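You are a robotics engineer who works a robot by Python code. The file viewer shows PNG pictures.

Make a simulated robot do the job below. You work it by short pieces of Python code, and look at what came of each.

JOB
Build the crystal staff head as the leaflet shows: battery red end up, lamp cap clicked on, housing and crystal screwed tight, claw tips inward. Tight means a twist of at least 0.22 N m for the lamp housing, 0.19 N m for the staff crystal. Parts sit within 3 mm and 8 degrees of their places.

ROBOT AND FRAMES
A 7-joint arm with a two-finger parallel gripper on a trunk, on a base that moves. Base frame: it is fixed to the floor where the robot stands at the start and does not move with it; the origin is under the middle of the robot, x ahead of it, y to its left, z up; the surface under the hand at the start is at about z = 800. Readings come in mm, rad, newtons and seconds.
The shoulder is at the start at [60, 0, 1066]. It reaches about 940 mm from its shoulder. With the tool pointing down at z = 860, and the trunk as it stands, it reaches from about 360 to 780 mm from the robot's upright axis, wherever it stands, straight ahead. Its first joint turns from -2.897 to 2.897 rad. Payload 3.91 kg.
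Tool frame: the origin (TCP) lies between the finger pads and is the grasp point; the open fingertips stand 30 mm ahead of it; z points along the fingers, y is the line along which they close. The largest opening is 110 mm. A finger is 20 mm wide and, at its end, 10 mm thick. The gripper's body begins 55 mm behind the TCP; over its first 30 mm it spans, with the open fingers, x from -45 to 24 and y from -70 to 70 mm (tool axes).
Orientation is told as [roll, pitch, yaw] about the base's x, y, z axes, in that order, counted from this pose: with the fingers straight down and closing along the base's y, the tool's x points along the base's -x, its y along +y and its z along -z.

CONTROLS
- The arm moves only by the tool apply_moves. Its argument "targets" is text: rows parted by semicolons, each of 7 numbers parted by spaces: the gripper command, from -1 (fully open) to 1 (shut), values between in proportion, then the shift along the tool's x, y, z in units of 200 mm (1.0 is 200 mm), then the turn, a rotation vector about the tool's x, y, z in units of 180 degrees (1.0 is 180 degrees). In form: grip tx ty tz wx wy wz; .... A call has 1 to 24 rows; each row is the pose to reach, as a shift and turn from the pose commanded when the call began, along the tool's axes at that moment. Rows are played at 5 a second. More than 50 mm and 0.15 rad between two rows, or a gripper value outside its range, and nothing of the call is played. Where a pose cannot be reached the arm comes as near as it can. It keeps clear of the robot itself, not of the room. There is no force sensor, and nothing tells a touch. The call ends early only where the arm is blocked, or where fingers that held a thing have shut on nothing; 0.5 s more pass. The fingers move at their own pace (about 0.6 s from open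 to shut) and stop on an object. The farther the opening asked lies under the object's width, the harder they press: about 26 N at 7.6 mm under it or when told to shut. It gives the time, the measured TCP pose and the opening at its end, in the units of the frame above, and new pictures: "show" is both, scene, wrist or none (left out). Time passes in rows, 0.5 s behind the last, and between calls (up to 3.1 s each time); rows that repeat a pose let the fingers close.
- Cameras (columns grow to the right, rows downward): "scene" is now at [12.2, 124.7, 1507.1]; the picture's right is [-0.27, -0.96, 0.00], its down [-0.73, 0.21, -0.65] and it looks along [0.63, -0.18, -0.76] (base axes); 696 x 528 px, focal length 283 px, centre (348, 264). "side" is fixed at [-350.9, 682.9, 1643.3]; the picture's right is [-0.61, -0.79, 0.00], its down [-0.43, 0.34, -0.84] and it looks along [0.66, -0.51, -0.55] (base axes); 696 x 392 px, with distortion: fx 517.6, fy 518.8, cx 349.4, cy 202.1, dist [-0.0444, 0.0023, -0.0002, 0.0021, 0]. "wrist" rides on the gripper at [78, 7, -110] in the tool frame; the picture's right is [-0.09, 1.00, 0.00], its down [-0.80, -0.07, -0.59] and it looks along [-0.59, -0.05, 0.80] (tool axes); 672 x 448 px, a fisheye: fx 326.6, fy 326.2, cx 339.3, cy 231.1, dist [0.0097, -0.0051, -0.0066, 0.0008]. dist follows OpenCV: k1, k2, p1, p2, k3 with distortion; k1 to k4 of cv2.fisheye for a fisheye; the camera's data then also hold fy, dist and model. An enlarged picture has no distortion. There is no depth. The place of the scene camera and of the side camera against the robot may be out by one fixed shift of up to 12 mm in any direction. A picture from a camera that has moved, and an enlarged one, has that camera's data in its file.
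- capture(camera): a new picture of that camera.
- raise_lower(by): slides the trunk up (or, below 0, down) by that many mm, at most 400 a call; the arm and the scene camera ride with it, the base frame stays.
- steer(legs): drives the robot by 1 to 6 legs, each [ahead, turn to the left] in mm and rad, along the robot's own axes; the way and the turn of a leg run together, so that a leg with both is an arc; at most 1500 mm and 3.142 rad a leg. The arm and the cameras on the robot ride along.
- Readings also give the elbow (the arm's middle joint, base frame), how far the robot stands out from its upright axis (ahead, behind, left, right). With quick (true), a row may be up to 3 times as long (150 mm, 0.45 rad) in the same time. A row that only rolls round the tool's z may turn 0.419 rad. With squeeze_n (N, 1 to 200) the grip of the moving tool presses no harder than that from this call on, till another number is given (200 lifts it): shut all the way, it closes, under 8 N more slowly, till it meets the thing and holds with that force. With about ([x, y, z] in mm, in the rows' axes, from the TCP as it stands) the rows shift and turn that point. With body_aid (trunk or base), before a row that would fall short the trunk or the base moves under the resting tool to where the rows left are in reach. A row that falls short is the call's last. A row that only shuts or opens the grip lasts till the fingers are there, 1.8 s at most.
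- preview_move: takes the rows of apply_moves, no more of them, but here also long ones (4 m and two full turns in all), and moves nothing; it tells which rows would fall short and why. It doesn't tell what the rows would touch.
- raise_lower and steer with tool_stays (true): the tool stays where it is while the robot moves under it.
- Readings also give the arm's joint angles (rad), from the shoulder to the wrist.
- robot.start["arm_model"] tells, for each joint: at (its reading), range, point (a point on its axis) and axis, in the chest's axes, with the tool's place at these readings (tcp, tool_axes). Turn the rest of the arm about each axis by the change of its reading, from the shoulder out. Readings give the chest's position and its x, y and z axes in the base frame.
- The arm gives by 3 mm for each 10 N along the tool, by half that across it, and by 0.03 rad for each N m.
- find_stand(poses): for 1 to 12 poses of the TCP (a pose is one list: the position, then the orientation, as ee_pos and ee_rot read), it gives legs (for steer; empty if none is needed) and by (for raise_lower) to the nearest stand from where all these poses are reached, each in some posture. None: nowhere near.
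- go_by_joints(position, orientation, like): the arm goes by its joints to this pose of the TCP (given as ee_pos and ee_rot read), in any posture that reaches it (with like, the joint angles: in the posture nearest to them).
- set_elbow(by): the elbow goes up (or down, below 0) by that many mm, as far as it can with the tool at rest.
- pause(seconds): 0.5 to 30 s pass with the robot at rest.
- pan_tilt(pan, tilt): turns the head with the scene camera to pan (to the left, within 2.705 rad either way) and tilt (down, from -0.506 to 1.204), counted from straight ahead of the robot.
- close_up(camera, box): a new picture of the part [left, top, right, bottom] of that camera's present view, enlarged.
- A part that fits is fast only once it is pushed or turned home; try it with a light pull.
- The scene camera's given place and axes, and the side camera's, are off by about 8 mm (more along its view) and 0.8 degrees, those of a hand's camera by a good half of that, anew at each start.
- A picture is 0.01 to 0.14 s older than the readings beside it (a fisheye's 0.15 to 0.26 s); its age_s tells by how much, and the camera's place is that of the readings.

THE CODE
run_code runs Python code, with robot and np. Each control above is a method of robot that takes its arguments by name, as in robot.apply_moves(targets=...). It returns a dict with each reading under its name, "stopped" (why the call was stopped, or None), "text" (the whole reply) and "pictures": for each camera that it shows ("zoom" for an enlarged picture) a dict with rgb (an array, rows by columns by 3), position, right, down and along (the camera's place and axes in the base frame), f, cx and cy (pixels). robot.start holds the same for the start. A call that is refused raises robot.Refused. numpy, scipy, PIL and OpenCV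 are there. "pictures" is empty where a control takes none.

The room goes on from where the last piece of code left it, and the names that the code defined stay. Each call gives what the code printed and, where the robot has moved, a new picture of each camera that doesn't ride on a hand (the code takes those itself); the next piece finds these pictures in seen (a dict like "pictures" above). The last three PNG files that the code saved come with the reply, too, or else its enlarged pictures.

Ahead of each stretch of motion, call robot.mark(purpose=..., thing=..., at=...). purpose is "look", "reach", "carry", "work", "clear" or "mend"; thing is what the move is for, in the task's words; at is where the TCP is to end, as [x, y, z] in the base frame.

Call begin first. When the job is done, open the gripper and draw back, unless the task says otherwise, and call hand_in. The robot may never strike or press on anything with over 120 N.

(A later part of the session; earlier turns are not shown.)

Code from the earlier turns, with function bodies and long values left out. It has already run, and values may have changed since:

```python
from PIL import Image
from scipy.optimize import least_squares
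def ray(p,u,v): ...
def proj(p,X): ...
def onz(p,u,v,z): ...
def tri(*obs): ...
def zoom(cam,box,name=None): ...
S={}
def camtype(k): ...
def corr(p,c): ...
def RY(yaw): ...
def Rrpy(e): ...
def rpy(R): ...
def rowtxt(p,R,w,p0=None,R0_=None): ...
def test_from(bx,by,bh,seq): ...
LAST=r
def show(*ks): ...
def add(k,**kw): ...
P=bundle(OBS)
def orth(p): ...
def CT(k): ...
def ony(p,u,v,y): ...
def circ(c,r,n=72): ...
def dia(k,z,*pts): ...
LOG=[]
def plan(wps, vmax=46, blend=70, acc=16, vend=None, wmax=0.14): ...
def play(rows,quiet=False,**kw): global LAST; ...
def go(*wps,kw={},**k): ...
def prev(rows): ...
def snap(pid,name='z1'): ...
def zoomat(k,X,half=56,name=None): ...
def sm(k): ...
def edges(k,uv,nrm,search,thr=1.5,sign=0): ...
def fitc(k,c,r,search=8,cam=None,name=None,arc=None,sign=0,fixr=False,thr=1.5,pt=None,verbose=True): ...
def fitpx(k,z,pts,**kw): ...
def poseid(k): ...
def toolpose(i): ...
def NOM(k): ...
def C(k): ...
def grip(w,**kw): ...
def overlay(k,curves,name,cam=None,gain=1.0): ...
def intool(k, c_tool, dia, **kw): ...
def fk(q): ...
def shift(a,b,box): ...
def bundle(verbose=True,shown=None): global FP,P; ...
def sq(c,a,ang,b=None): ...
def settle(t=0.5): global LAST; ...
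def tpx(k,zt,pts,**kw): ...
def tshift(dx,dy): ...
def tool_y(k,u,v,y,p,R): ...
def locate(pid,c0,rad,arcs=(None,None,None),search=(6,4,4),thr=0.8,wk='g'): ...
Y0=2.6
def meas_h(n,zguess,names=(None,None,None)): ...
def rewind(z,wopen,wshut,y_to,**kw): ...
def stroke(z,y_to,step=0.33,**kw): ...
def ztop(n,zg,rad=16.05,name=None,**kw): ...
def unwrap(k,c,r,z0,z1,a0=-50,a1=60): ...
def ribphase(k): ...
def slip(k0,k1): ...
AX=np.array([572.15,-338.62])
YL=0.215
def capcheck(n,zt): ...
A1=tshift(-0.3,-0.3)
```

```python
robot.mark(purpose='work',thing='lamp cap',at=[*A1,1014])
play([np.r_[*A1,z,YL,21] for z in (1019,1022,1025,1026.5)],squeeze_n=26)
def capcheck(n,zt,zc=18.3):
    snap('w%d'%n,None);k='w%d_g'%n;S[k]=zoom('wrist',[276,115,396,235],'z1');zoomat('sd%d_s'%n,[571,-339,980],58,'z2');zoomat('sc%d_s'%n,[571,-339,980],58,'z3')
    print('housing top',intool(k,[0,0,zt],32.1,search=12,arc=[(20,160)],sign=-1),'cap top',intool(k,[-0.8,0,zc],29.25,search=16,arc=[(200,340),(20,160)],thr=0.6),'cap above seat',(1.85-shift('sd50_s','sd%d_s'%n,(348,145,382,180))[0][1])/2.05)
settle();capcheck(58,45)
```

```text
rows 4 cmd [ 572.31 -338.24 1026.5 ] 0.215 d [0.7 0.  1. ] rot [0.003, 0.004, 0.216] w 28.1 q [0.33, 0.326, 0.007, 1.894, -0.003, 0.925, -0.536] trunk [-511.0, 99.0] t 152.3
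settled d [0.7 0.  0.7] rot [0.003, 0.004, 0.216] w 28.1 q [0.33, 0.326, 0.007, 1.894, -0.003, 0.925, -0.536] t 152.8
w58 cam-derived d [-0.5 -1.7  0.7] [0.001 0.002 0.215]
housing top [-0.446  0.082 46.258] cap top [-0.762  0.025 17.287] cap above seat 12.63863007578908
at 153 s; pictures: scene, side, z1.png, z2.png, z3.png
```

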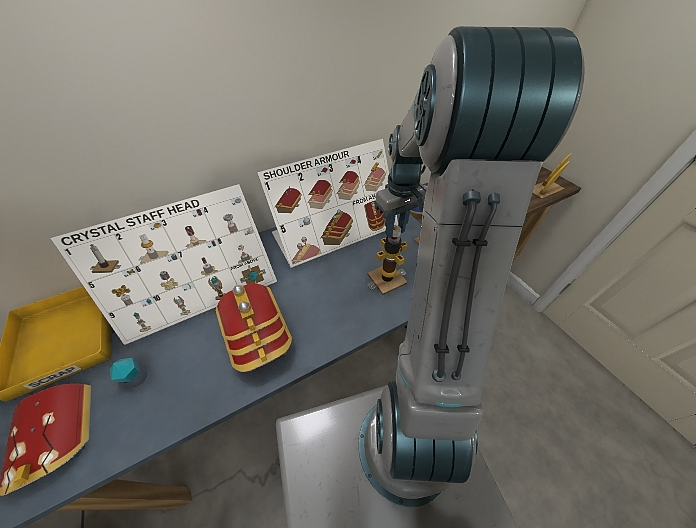

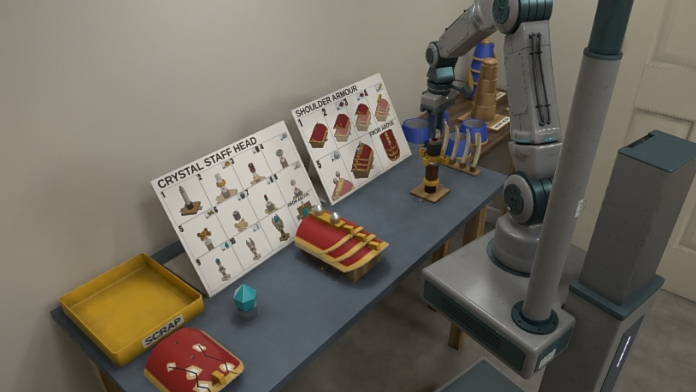

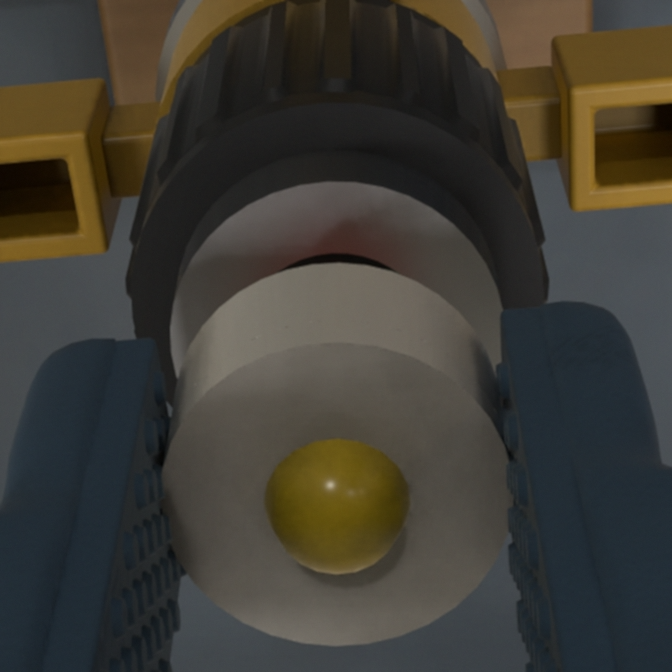

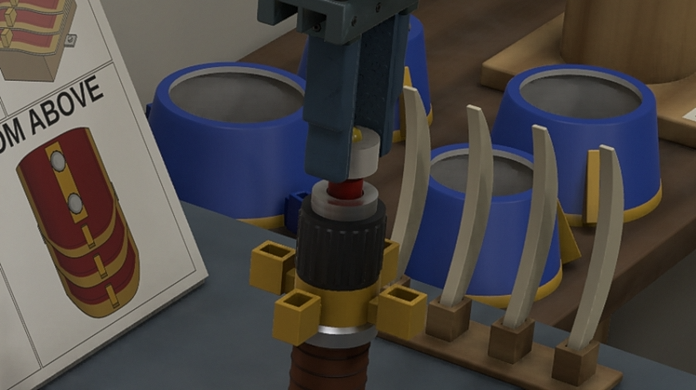

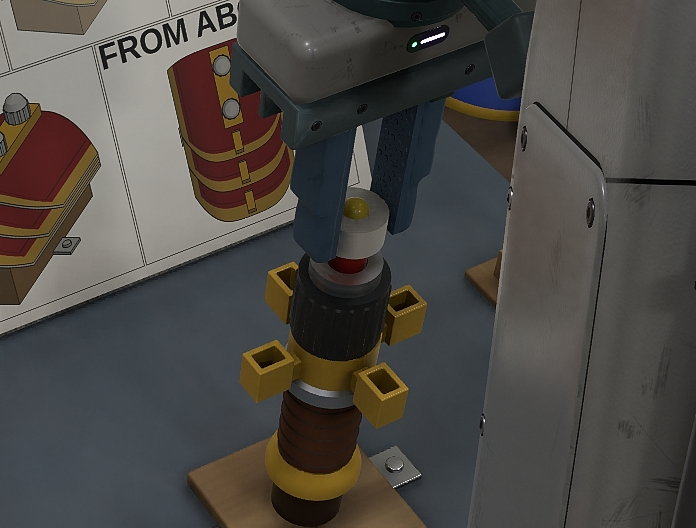

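```python
A1=tshift(0.4,0)
play([np.r_[*A1,z,YL,21] for z in (1024.5,1022,1019,1016,1013.5,1011,1008,1005.5)]);settle()
capcheck(59,31.8,17.3)
```

```text
rows 8 cmd [ 571.92 -338.33 1005.5 ] 0.215 d [ 0.7 -0.3  7.6] rot [-0.002, 0.001, 0.217] w 28.1 q [0.328, 0.347, 0.007, 1.911, -0.003, 0.883, -0.534] trunk [-511.0, 99.0] t 154.5
settled d [ 0.7 -0.3  7.6] rot [-0.002, -0.001, 0.217] w 28.1 q [0.328, 0.347, 0.007, 1.911, -0.003, 0.883, -0.536] t 155.0
w59 cam-derived d [-0.   0.5  8.1] [-0.001 -0.     0.219]
housing top [-0.538  0.032 32.112] cap top [-0.928 -0.004 17.47 ] cap above seat -0.028822219226418432
at 155 s; pictures: scene, side, z1.png, z2.png, z3.png
```

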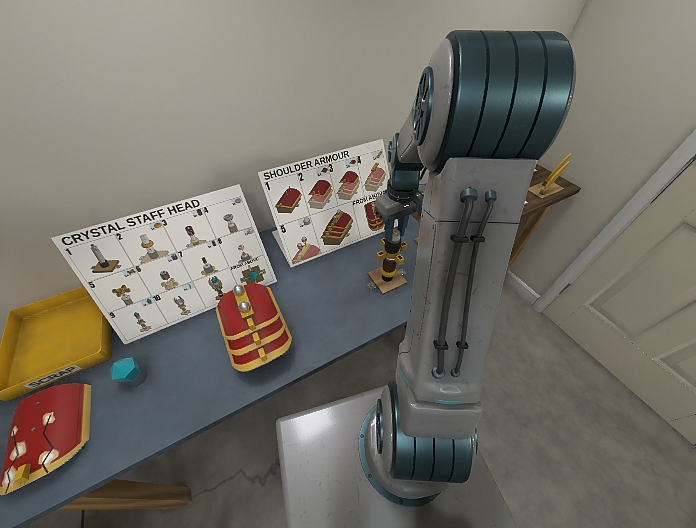

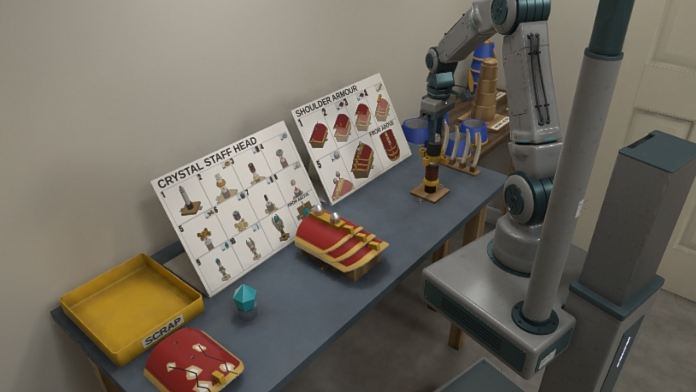

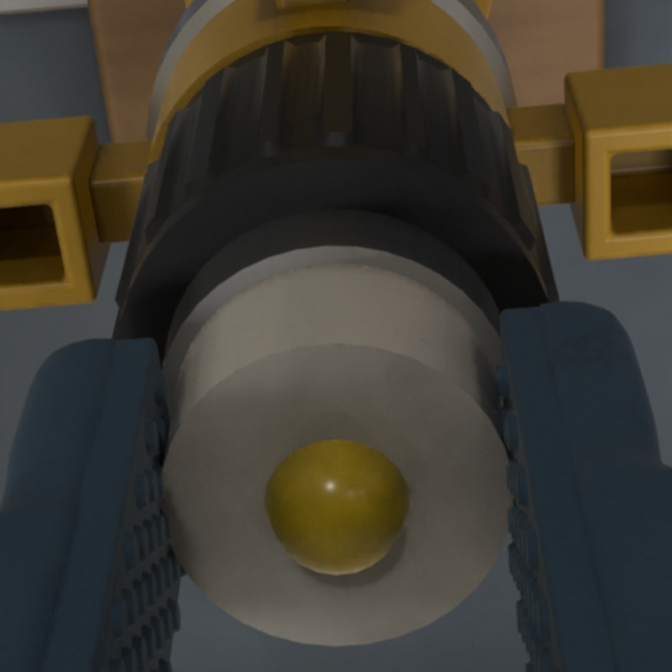

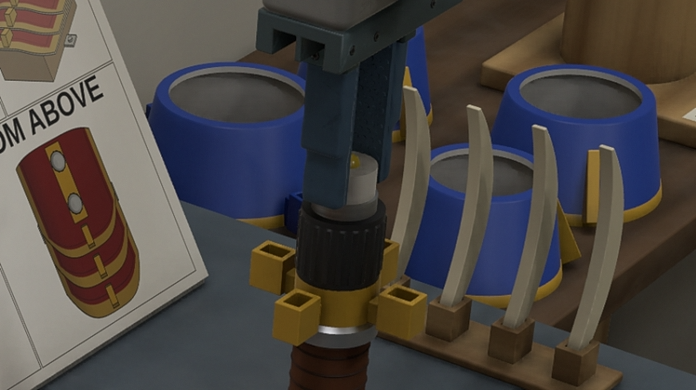

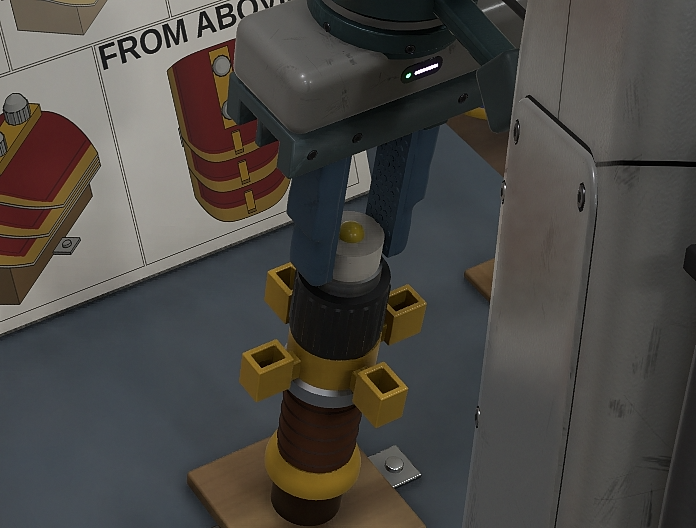

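```python
play([np.r_[*A1,z,YL,21] for z in (1010,1012.5,1014.0)]);settle()
capcheck(60,32,17.3)
print(fk(LAST['joint angles'])[0],LAST['chest position'])
```

```text
rows 3 cmd [ 571.92 -338.33 1014.  ] 0.215 d [ 0.8 -0.3 -0.9] rot [-0.002, 0.001, 0.219] w 28.1 q [0.33, 0.342, 0.007, 1.915, -0.003, 0.883, -0.538] trunk [-511.0, 99.0] t 155.8
settled d [ 0.7 -0.3 -0.9] rot [-0.003, 0.001, 0.219] w 28.1 q [0.328, 0.342, 0.005, 1.916, -0.005, 0.883, -0.536] t 156.3
w60 cam-derived d [-0.   0.5 -0.4] [-0.002  0.002  0.22 ]
housing top [-0.537  0.064 32.122] cap top [-0.867 -0.013 17.385] cap above seat -0.033060672806530425
[ 571.263 -338.551 1013.713] [77.8, -192.9, 1066.1]
at 156 s; pictures: scene, side, z1.png, z2.png, z3.png
```

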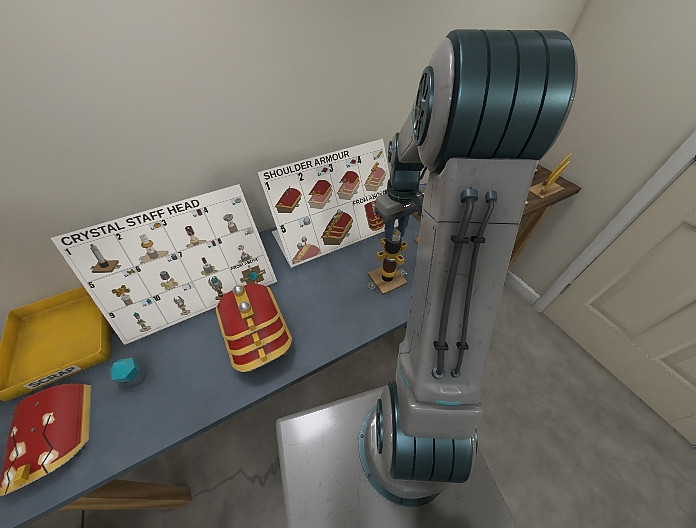

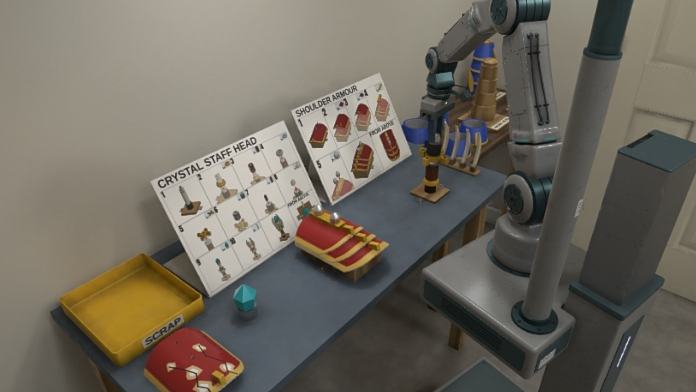

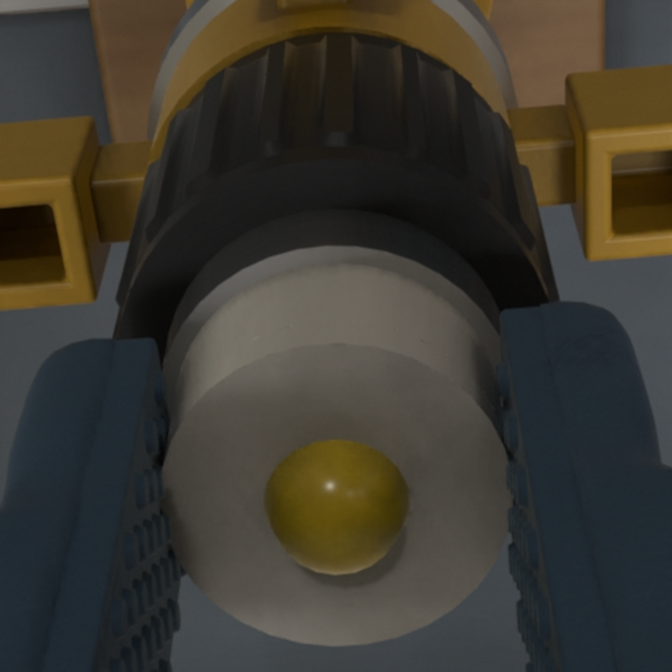

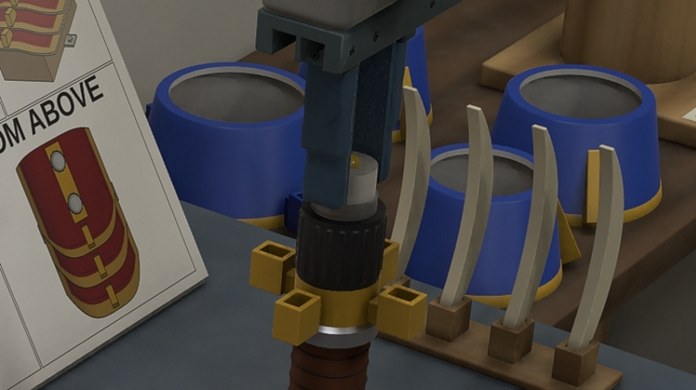

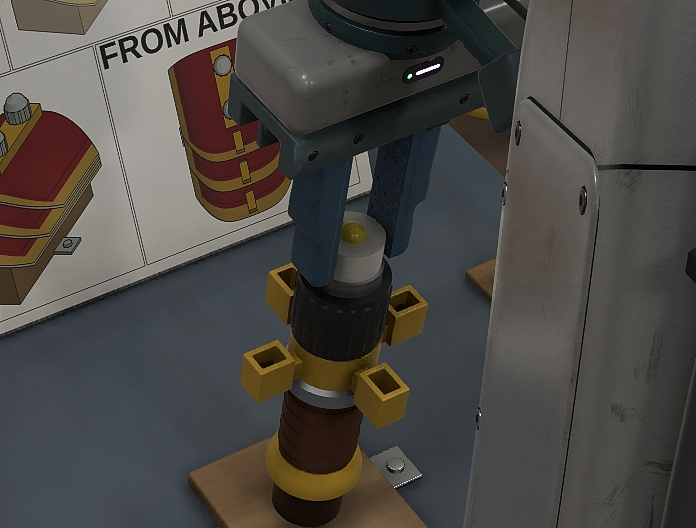

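```python
robot.mark(purpose='clear',thing='lamp cap',at=[*A1,1060])
play([np.r_[*A1,1013.3,YL,46]])
zoomat('sd61_s',[571,-339,980],58);print('cap above seat',(1.85-shift('sd50_s','sd61_s',(348,145,382,180))[0][1])/2.05)
cr=P['crtip'];print(cr)
def hexa(c,R,a): t=a+np.arange(7)*np.pi/3;return np.array(c)+R*np.stack([np.cos(t),np.sin(t),0*t],1)
V={'w2_cr':[(66,77),(81,355),(265,443),(457,290)],'sd3_g':[(104,249),(160,277),(228,252),(243,201)],'w3_leaf':[(235,158),(378,290),(37,358),(33,556),(143,607)],'sc1_left':[(195,317),(209,373),(146,439),(71,447),(59,390)]}
def f(x):
    r=[]
    for k,pts in V.items():
        uv=proj(C(k),hexa(x[:3],x[3],x[4]))
        for p in pts: r+=list(uv[np.argmin(np.linalg.norm(uv-p,axis=1))]-p)
    return r
best=min((least_squares(f,[cr[0],cr[1],864,30,a],loss='soft_l1') for a in np.arange(0,1.05,0.2)),key=lambda s:s.cost);print(best.x,np.round(best.fun,1))
HX=best.x
zoomat('sd61_c',[456,354,850],58);zoomat('sc61_c',[456,354,850],58)
M=[hexa(HX[:3],HX[3],HX[4]),circ([*HX[:2],800.6],23),circ([*HX[:2],834],23),hexa([*HX[:2],834],21,HX[4])]
for i,k in enumerate(['sd61_c','sc61_c','w0_left']): overlay(k,M,'z%d'%(i+1),gain=1.8)
```

```text
rows 1 cmd [ 571.92 -338.33 1013.3 ] 0.215 d [-0.4 -0.7  1.5] rot [-0.003, 0.001, 0.217] w 46.2 q [0.33, 0.34, 0.005, 1.916, -0.005, 0.885, -0.538] trunk [-511.0, 99.0] t 157.2
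cap above seat 0.18220706974587794
[456.377 354.101 892.656]
[456.411 354.351 861.992  26.86    0.355] [ 3.4  1.4  2.6 -0.4  0.5  1.2  0.5  1.7 -0.7 -0.4 -1.5 -1.3  1.2 -0.9 -0.2 -0.1 -2.2 -0.4 -3.5 -1.9 -1.2 -1.6 -1.2 -1.6 -2.4 -0.3 -0.6  0.3 -1.  -0.1  0.3
  0.1 -0.9  0.3  0.2 -1.5]
at 157 s; pictures: scene, side, z1.png, z2.png, z3.png
```

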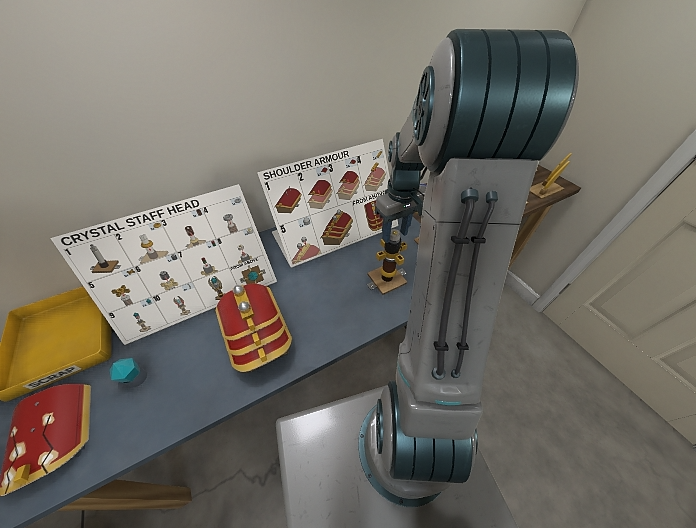

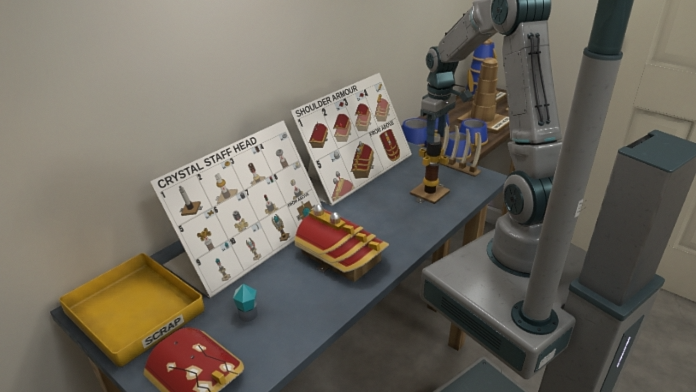

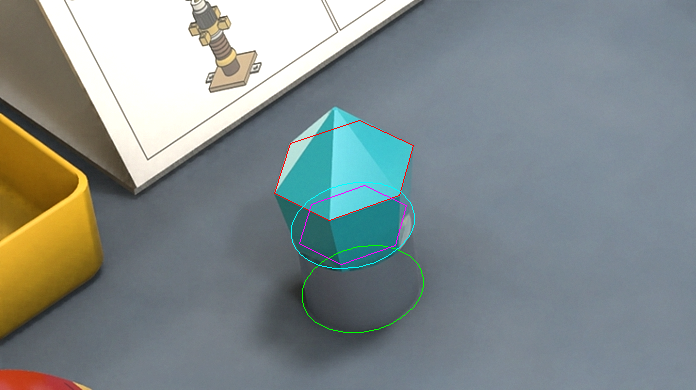

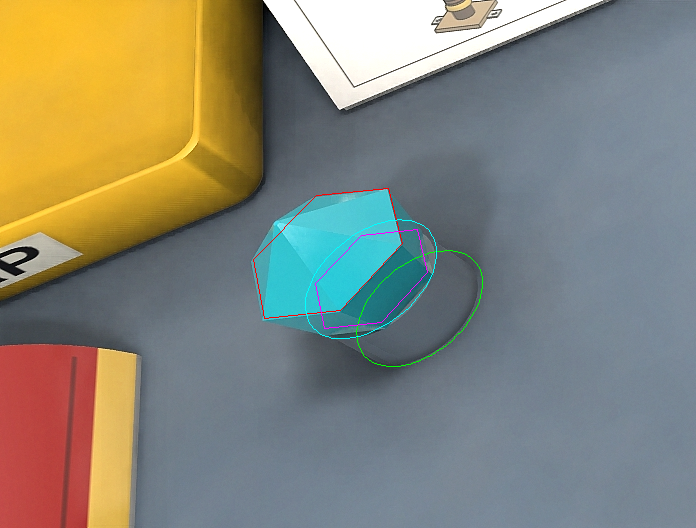

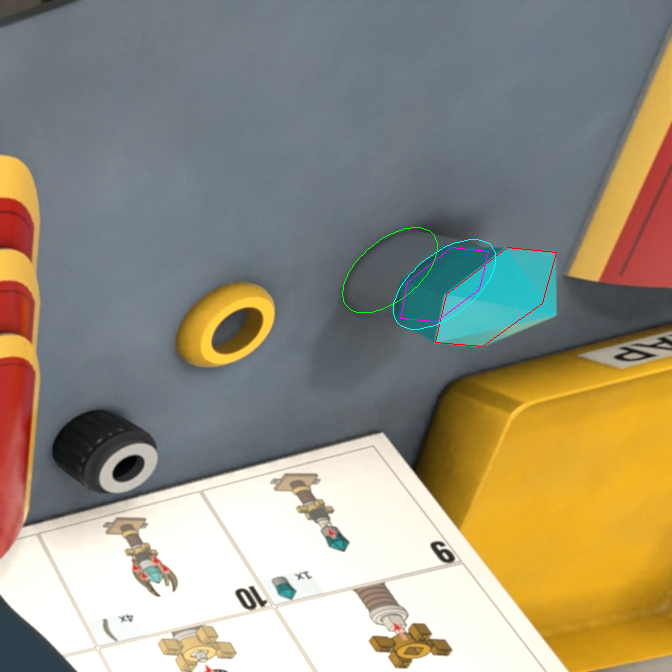

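```python
YC=HX[4]+np.pi/3
g=HX[:2]+[0.2,0]
robot.mark(purpose='reach',thing='staff crystal',at=[*g,847])
rows=plan([((*A1,1075),0.25,52),((*g,1010),YC,68),((*g,847),YC,68)],blend=45,vend=6,vmax=48);prev(rows);print(rows[[0,1,2,3,-8,-7,-6,-5,-4]].round(1))
play(rows)
snap('w62','z2');S['w62_g']=zoom('wrist',[246,110,426,290],'z1');zoomat('sd62_s',[571,-339,980],58,'z3');zoomat('sc62_s',[571,-339,980],58)
print(ztop(62,996.1,14.62,thr=0.5),'(seated is 996.1)')
```

```text
24 every row is in reach
[[ 571.9 -338.3 1028.7    0.2   47.5]
 [ 571.3 -334.8 1058.8    0.2   50.5]
 [ 564.4 -293.2 1070.8    0.3   53. ]
 [ 556.9 -247.9 1066.5    0.4   54.1]
 [ 459.2  338.9 1003.9    1.4   67.6]
 [ 456.6  354.3  968.1    1.4   68. ]
 [ 456.6  354.4  933.5    1.4   68. ]
 [ 456.6  354.4  904.6    1.4   68. ]
 [ 456.6  354.4  881.6    1.4   68. ]]
rows 24 cmd [456.61 354.35 847.  ] 1.402 d [2.7 1.5 0.6] rot [0.001, 0.002, 1.397] w 67.9 q [-0.801, 1.037, 0.431, 1.251, -0.456, 0.948, -0.087] trunk [-511.0, 99.0] t 162.4
w62 cam-derived d [2.  0.8 0.9] [0.003 0.004 1.399]
[ 574.6  -336.33  995.43] (seated is 996.1)
at 162 s; pictures: scene, side, z2.png, z1.png, z3.png
```

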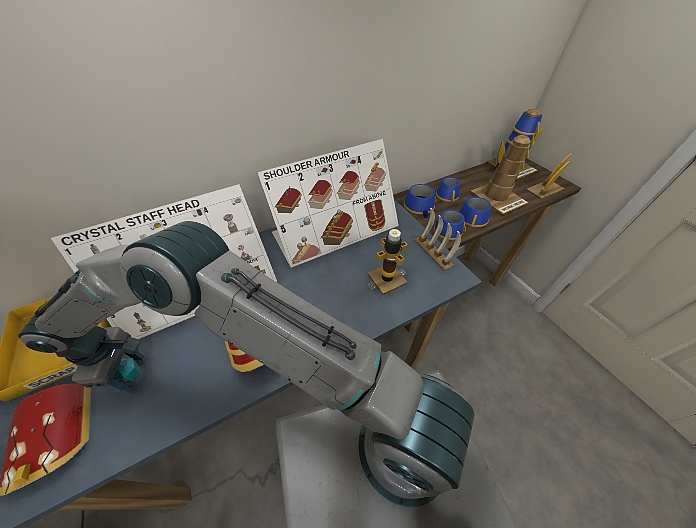

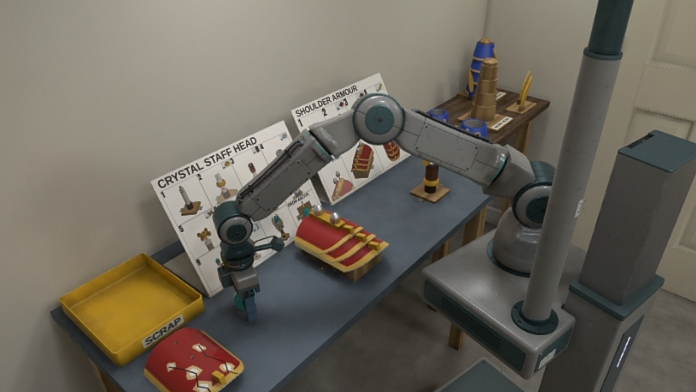

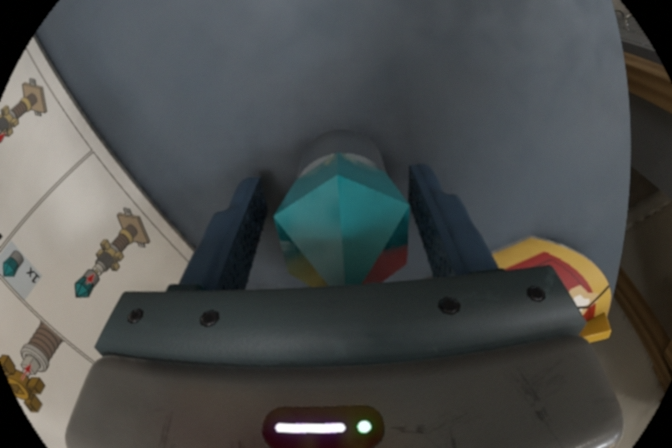

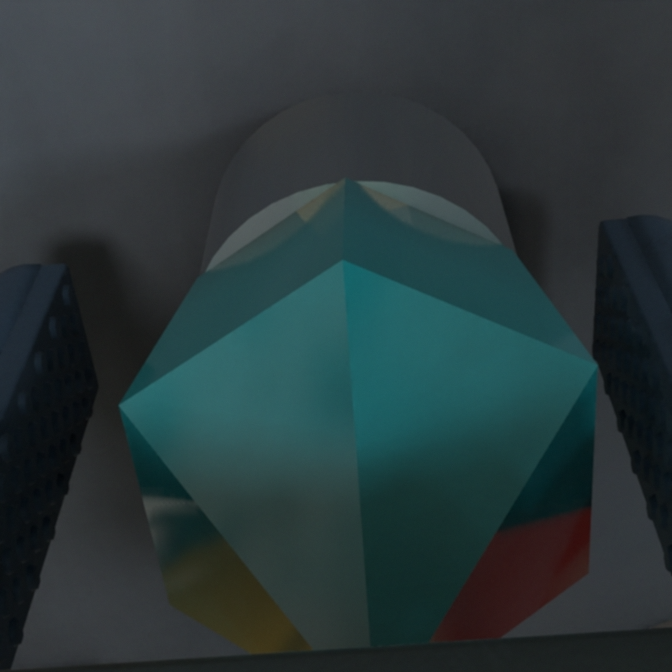

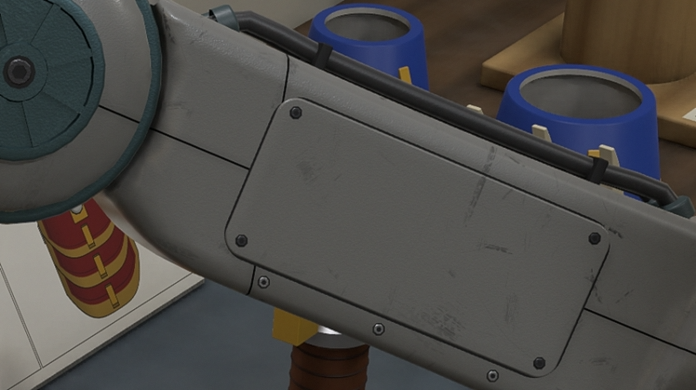

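```python
def hexfit(k,pts,x0=(0,0,-14,0),cam=None,R=26.86):
    cam=CT(k) if cam is None else cam
    def f(x):
        uv=proj(cam,hexa(x[:3],R,x[3]));return np.concatenate([uv[np.argmin(np.linalg.norm(uv-p,axis=1))]-p for p in pts])
    s=least_squares(f,x0);print(k,s.x,np.round(s.fun,1));return s.x
x=hexfit('w62_g',[(119,406),(343,260),(598,366),(588,574),(168,603)])
g=tshift(x[0],x[1])
play([np.r_[*g,846.5,YC,56],np.r_[*g,846.5,YC,38]],squeeze_n=18)
settle()
snap('w63',None);S['w63_g']=zoom('wrist',[246,110,426,290],'z1');Image.fromarray(S['sc62_s']['rgb']).resize((1392,1056),Image.LANCZOS).crop((400,300,1000,800)).save('z2.png');zoomat('sd63_c',[456,354,850],58,'z3')
c,r=fitc('sc62_s',[572.1,-338.6,996.1],14.62,3,fixr=True,sign=-1)
```

```text
w62_g [  1.415   3.296 -13.241  -0.005] [-0.6 -1.3 -0.1  0.3 -0.1  0.4 -0.  -0.1  0.9  0.7]
rows 2 cmd [453.13 353.51 846.5 ] 1.402 d [ 0.8 -0.   0.4] rot [0.001, 0.001, 1.397] w 52.9 q [-0.803, 1.028, 0.429, 1.274, -0.457, 0.935, -0.079] trunk [-511.0, 99.0] t 163.8
settled d [ 0.8 -0.   0.4] rot [0.001, 0.001, 1.397] w 52.9 q [-0.803, 1.028, 0.429, 1.274, -0.457, 0.935, -0.079] t 164.3
w63 cam-derived d [ 0.7 -0.6 -0.3] [0.001 0.002 1.4  ]
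sc62_s None c [ 572.91 -339.33  996.1 ] dia 29.24 n 180 mad 0.109 px [351.7 234.2]
at 164 s; pictures: scene, side, z1.png, z2.png, z3.png
```

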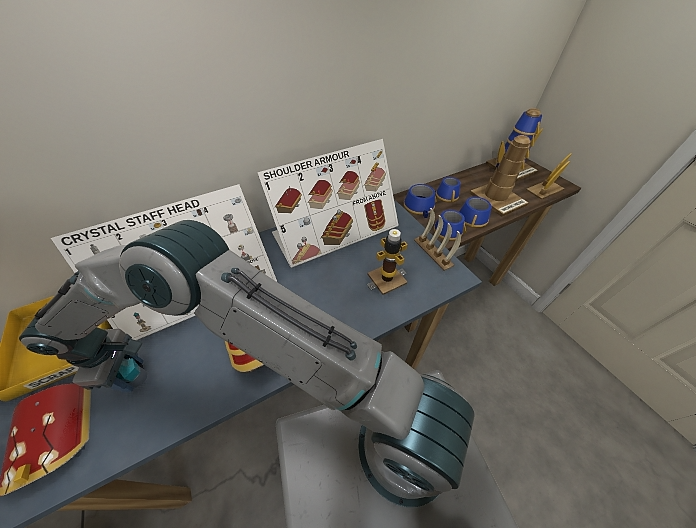

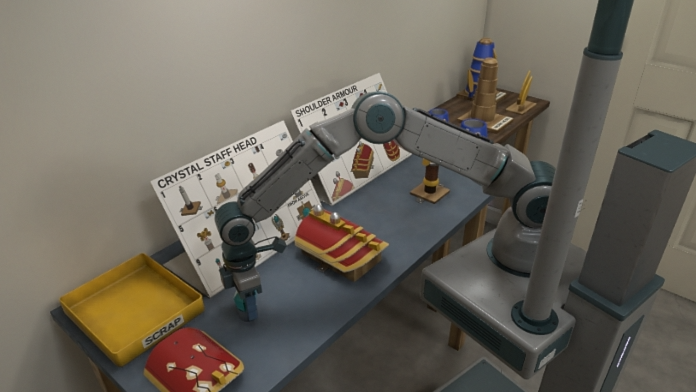

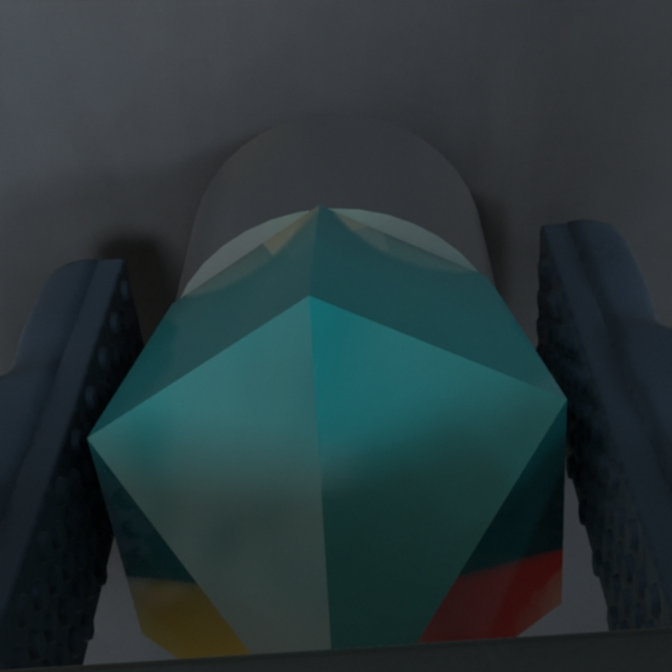

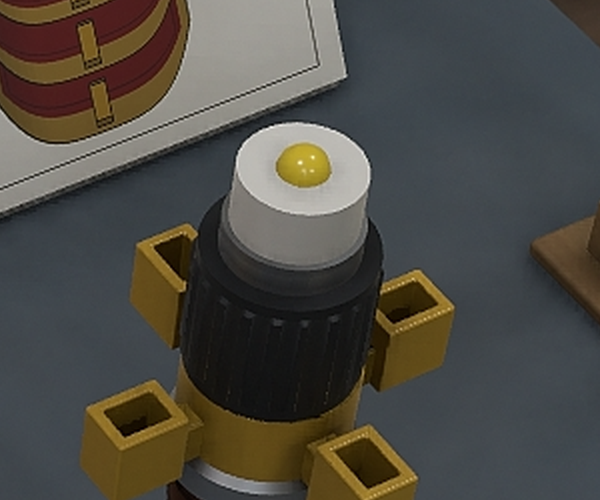

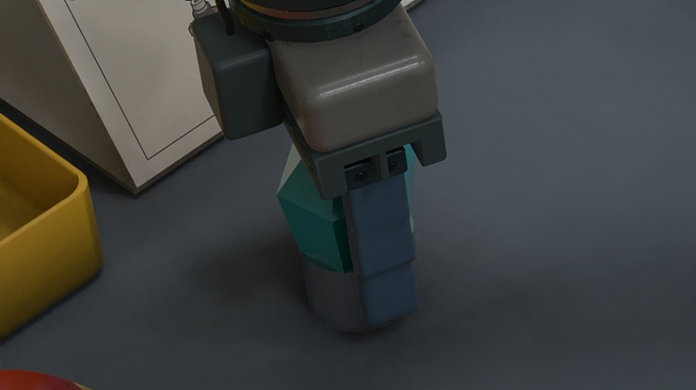

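```python
x=hexfit('w63_g',[(88,439),(309.5,295),(567,400),(562,603),(142,631)])
print(shift('sd61_c','sd63_c',(270,170,335,270)))
print(LAST['text'])
S['w63_l']=zoom('wrist',[210,170,330,290]);S['w63_r']=zoom('wrist',[350,165,470,285]);zoomat('sc63_c',[456,354,860],58)
for i,k in enumerate(['w63_l','w63_r','sc63_c']): Image.fromarray(np.clip(S[k]['rgb']*2.2,0,255).astype(np.uint8)).save('z%d.png'%(i+1))
```

```text
w63_g [ -0.829   0.128 -15.193  -0.006] [-0.1 -1.5  0.1  0.7  0.1 -0.5 -0.6 -0.1  0.5  1.6]
(array([171.023,  57.375]), np.float32(0.7511236))
time_s: 164.3
ee_pos: [453.9, 353.5, 846.9]
ee_rot: [0.001, 0.001, 1.397]
gripper_width: 52.9
joint angles: [-0.803, 1.028, 0.429, 1.274, -0.457, 0.935, -0.079]
elbow: [365.3, 67.2, 1234.5]
trunk travel left (down, up): [-511.0, 99.0]
robot x, y, heading: [75.4, -192.3, 0.006]
stands out: [438.0, 259.0, 599.0, 258.0]
chest position: [77.4, -192.8, 1066.2]
chest axes: [[1.0, 0.0014, 0.0], [-0.0014, 1.0, -0.0002], [0.0, 0.0002, 1.0]]
head pan, tilt: [-0.279, 0.862]
at 164 s; pictures: z1.png, z2.png, z3.png
```

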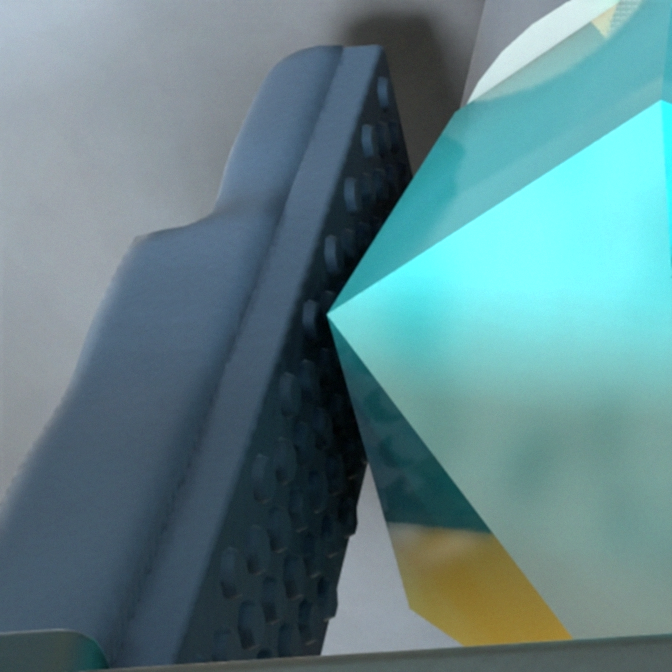

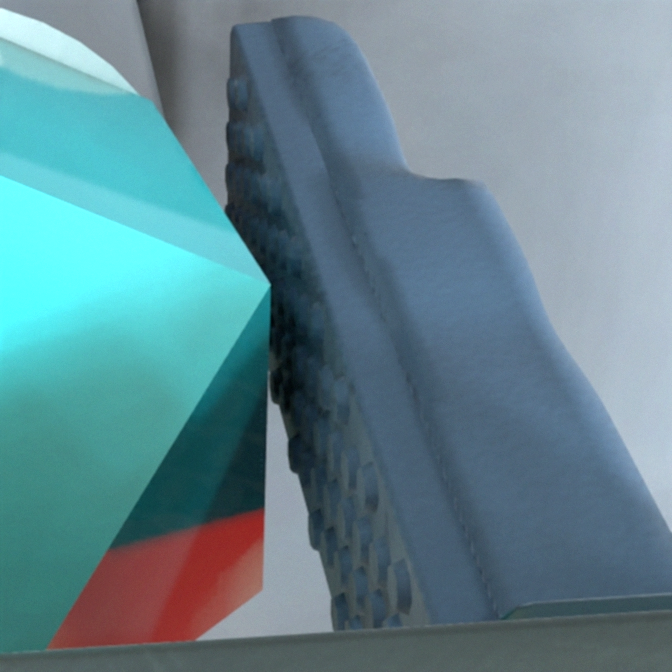

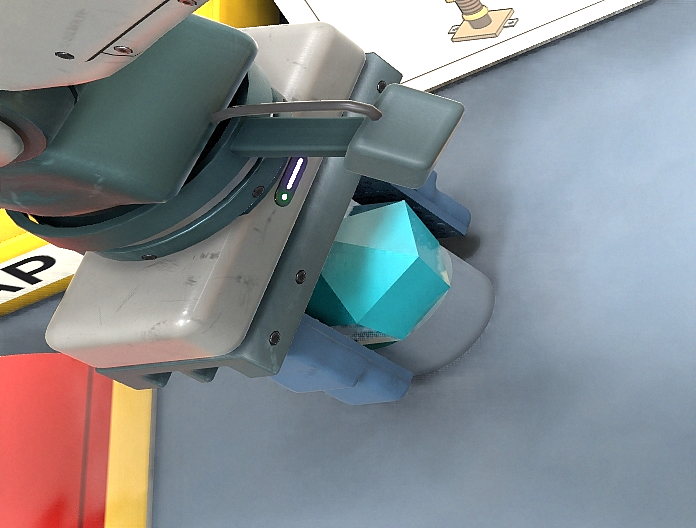

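```python
robot.mark(purpose='carry',thing='staff crystal',at=[572.1,-338.6,1026])
play([np.r_[*g,z,YC,38] for z in (852,864,878,888,892)])
S['w64_g']=zoom('wrist',[246,110,426,290],'z1');zoomat('sd64_c',[456,354,880],58,'z2')
print(shift('w63_g','w64_g',(270,190,360,330)))
```

```text
rows 5 cmd [453.13 353.51 892.  ] 1.402 d [0.4 0.5 0.3] rot [0.001, 0.001, 1.397] w 52.9 q [-0.794, 0.958, 0.447, 1.272, -0.431, 1.005, -0.091] trunk [-511.0, 99.0] t 165.8
(array([ 0.256, -0.072]), np.float32(0.94317234))
at 166 s; pictures: scene, side, z1.png, z2.png
```

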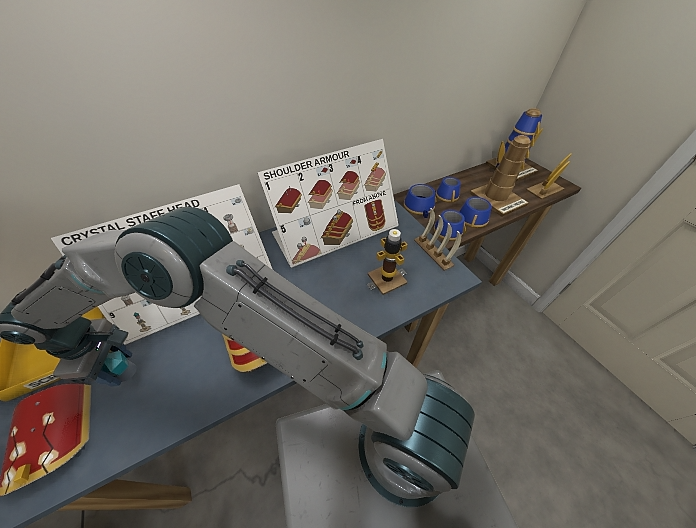

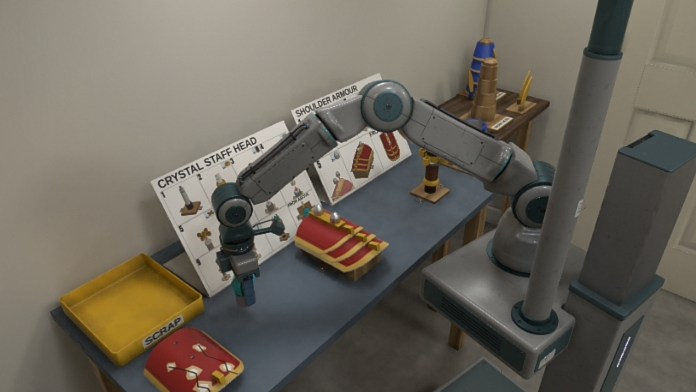

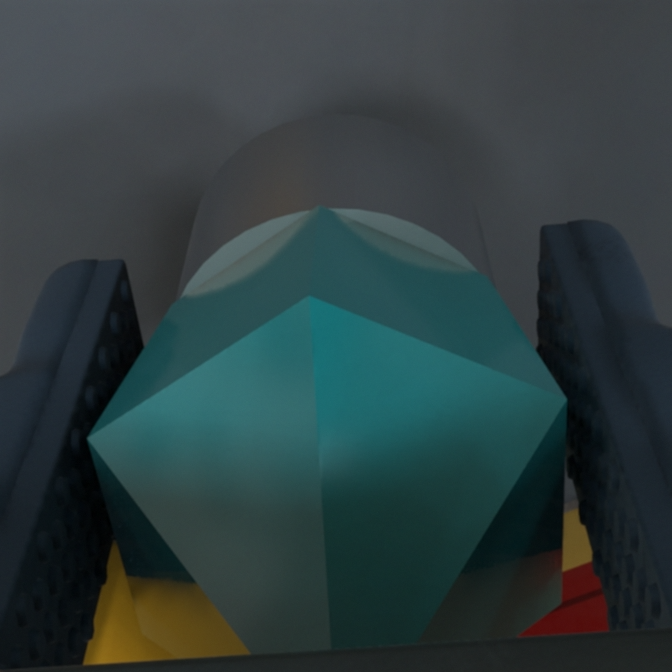

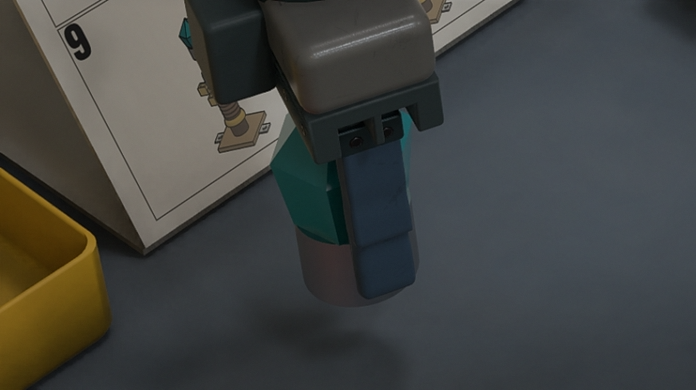

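```python
A1=AX+[0.0,0.3]-(RY(Y0)@[x[0],x[1],0])[:2]
rows=plan([((*(g+[0,-25]),1050),YC+0.05,38),((*A1,1095),Y0,38),((*A1,1047),Y0,38)],blend=70,vend=6,vmax=48);prev(rows);print(rows[-7:].round(1))
play(rows);settle()
snap('w65',None);S['w65_g']=zoom('wrist',[246,110,426,290]);S['w65_a']=zoom('wrist',[226,50,446,270],'z1');zoomat('sd65_s',[571,-339,1000],58,'z2');zoomat('sc65_s',[571,-339,1000],58,'z3')
print(shift('w63_g','w65_g',(270,190,360,330)))
```

```text
23 every row is in reach
[[ 557.4 -252.2 1089.2    2.5   38. ]
 [ 563.5 -286.1 1091.1    2.5   38. ]
 [ 568.6 -314.4 1089.4    2.6   38. ]
 [ 572.3 -334.9 1080.6    2.6   38. ]
 [ 572.9 -338.6 1064.3    2.6   38. ]
 [ 572.9 -338.6 1052.8    2.6   38. ]
 [ 572.9 -338.6 1047.     2.6   38. ]]
rows 23 cmd [ 572.93 -338.64 1047.  ] 2.6 d [-0.  -1.1  2.1] rot [0.0, -0.003, 2.6] w 52.9 q [0.698, 0.326, 0.45, 1.866, -0.169, 0.988, -2.773] trunk [-511.0, 99.0] t 170.8
settled d [-0.1 -0.9  2.6] rot [0.0, -0.003, 2.6] w 52.9 q [0.698, 0.326, 0.45, 1.866, -0.169, 0.988, -2.773] t 171.3
w65 cam-derived d [-1.1 -0.8  2.1] [ 0.001 -0.     2.6  ]
Traceback (most recent call last):
  File "code89", line 6, in <module>
    print(shift('w63_g','w65_g',(270,190,360,330)))
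          ~~~~~^^^^^^^^^^^^^^^^^^^^^^^^^^^^^^^^^^^
  File "code28", line 18, in shift
    return np.array([i+pk(*m[j,i-1:i+2])-x0,j+pk(*m[j-1:j+2,i])-y0]),m.max()
                                              ~~^^^^^^^^^^^^^^^
TypeError: shift.<locals>.<lambda>() missing 1 required positional argument: 'c'
at 171 s; pictures: scene, side, z1.png, z2.png, z3.png
```

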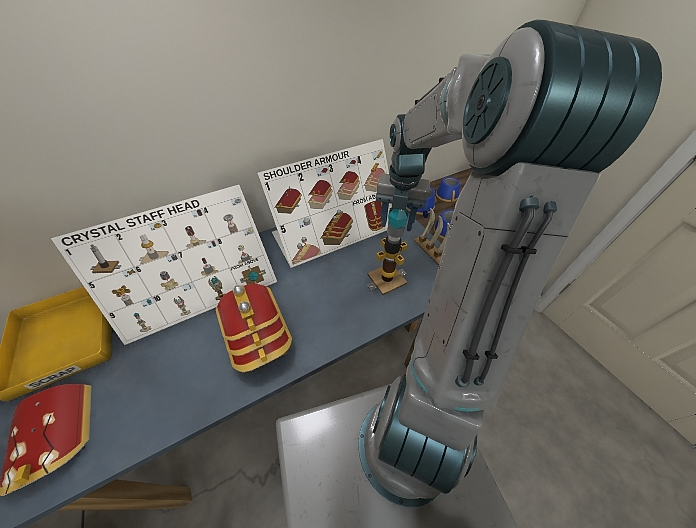

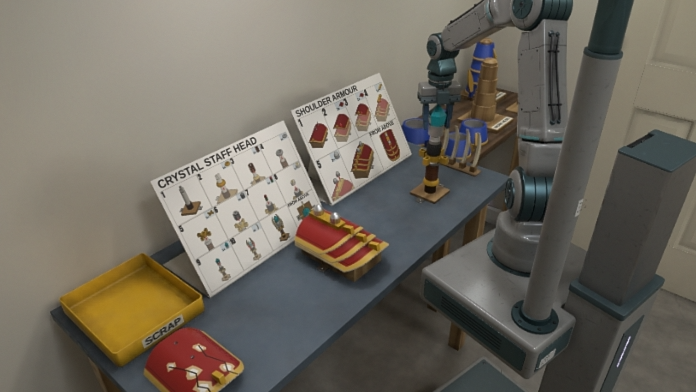

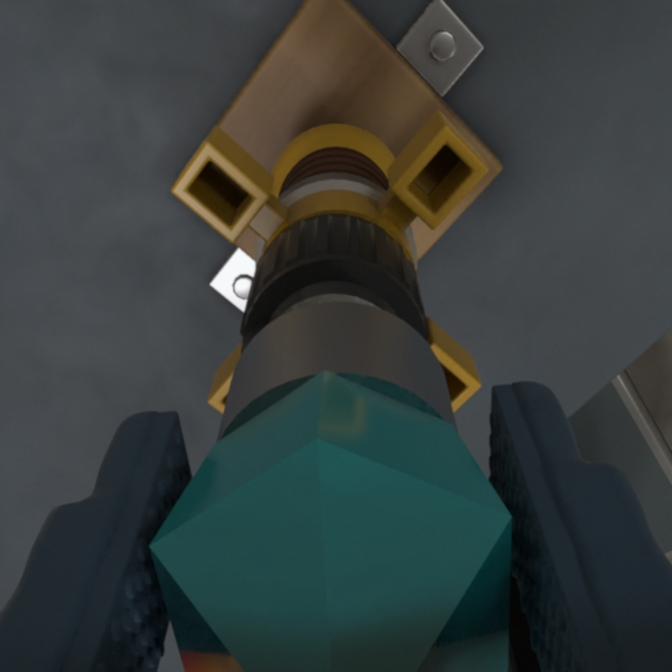

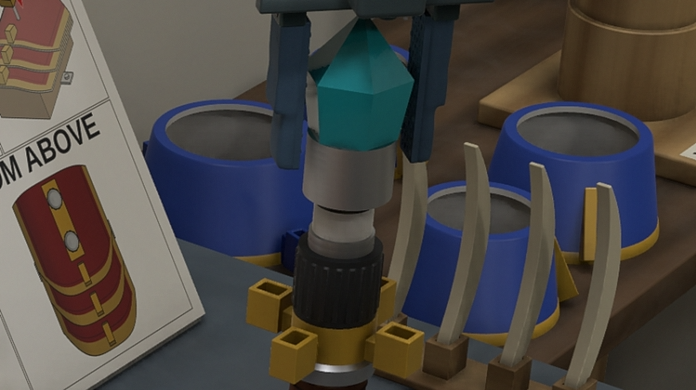

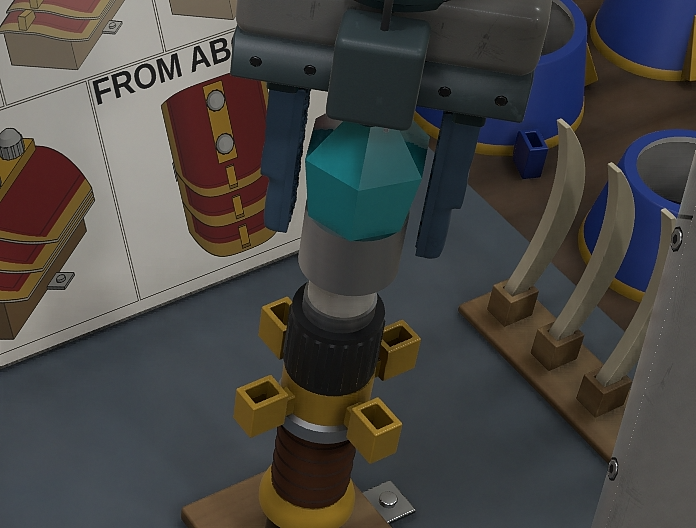

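```python
x=hexfit('w65_a',[(150,545),(319,437),(511,516)])
cb,r=fitc('w65_a',[x[0],x[1],x[2]+61.4],21.9,6,cam=CT('w65_a'),arc=[(15,165)],thr=0.6)
cb2,r2=fitc('w64_g',[x[0],x[1],x[2]+61.4],21.9,6,cam=CT('w64_g'),arc=[(15,165)],thr=0.3)
RB=r
p,R=toolpose('w65');c0=p+R@cb;print('by readings',c0)
obs=[(C('w65_a'),*proj(C('w65_a'),c0)[0])]
for k in ('sd65_s','sc65_s'):
    c,r=fitc(k,c0,RB,4,arc=[(185,355)],fixr=True);obs.append((C(k),*proj(C(k),c)[0]))
print(tri(*obs))
fitc('w65_a',[572.1,-338.6,981.6],16.05,5,arc=[(50,130)],fixr=True,sign=-1)
fitc('w65_a',[572.1,-338.6,973.3],20.45,5,arc=[(20,160)],fixr=True,thr=0.5)
print([onz(C('w65_a'),u,v,937.6) for u,v in [(219,194),(440,179.5)]])
for i,k in enumerate(['w65_a','sd65_s','sc65_s']): overlay(k,[circ(c0,RB),circ([*AX,981.6],16.05)],'z%d'%(i+1),gain=1.4)
```

```text
w65_a [ -0.865   0.112 -14.86   -0.004] [ 0.4 -0.8 -1.1  0.5  0.7  0.2]
w65_a None c [-0.89  0.04 46.54] dia 42.72 n 73 mad 0.044 px [338.8 408.9]
w64_g None c [-1.02  0.02 46.54] dia 42.84 n 74 mad 0.038 px [337.8 257. ]
by readings [ 571.435 -339.043 1002.816]
sd65_s None c [ 569.65 -337.25 1002.82] dia 42.72 n 78 mad 0.12 px [347.2 191.8]
sc65_s None c [ 569.87 -338.44 1002.82] dia 42.72 n 83 mad 0.003 px [348.3 261.4]
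(array([ 570.987, -338.848, 1001.812]), [0.11, 0.09, 0.19])
w65_a None c [ 571.31 -337.97  981.6 ] dia 32.1 n 38 mad 0.001 px [335.  367.3]
w65_a None c [ 571.26 -337.86  973.3 ] dia 40.9 n 69 mad 0.035 px [334.9 352.3]
[array([ 607.703, -330.118,  937.6  ]), array([ 579.354, -374.675,  937.6  ])]
at 171 s; pictures: z1.png, z2.png, z3.png
```

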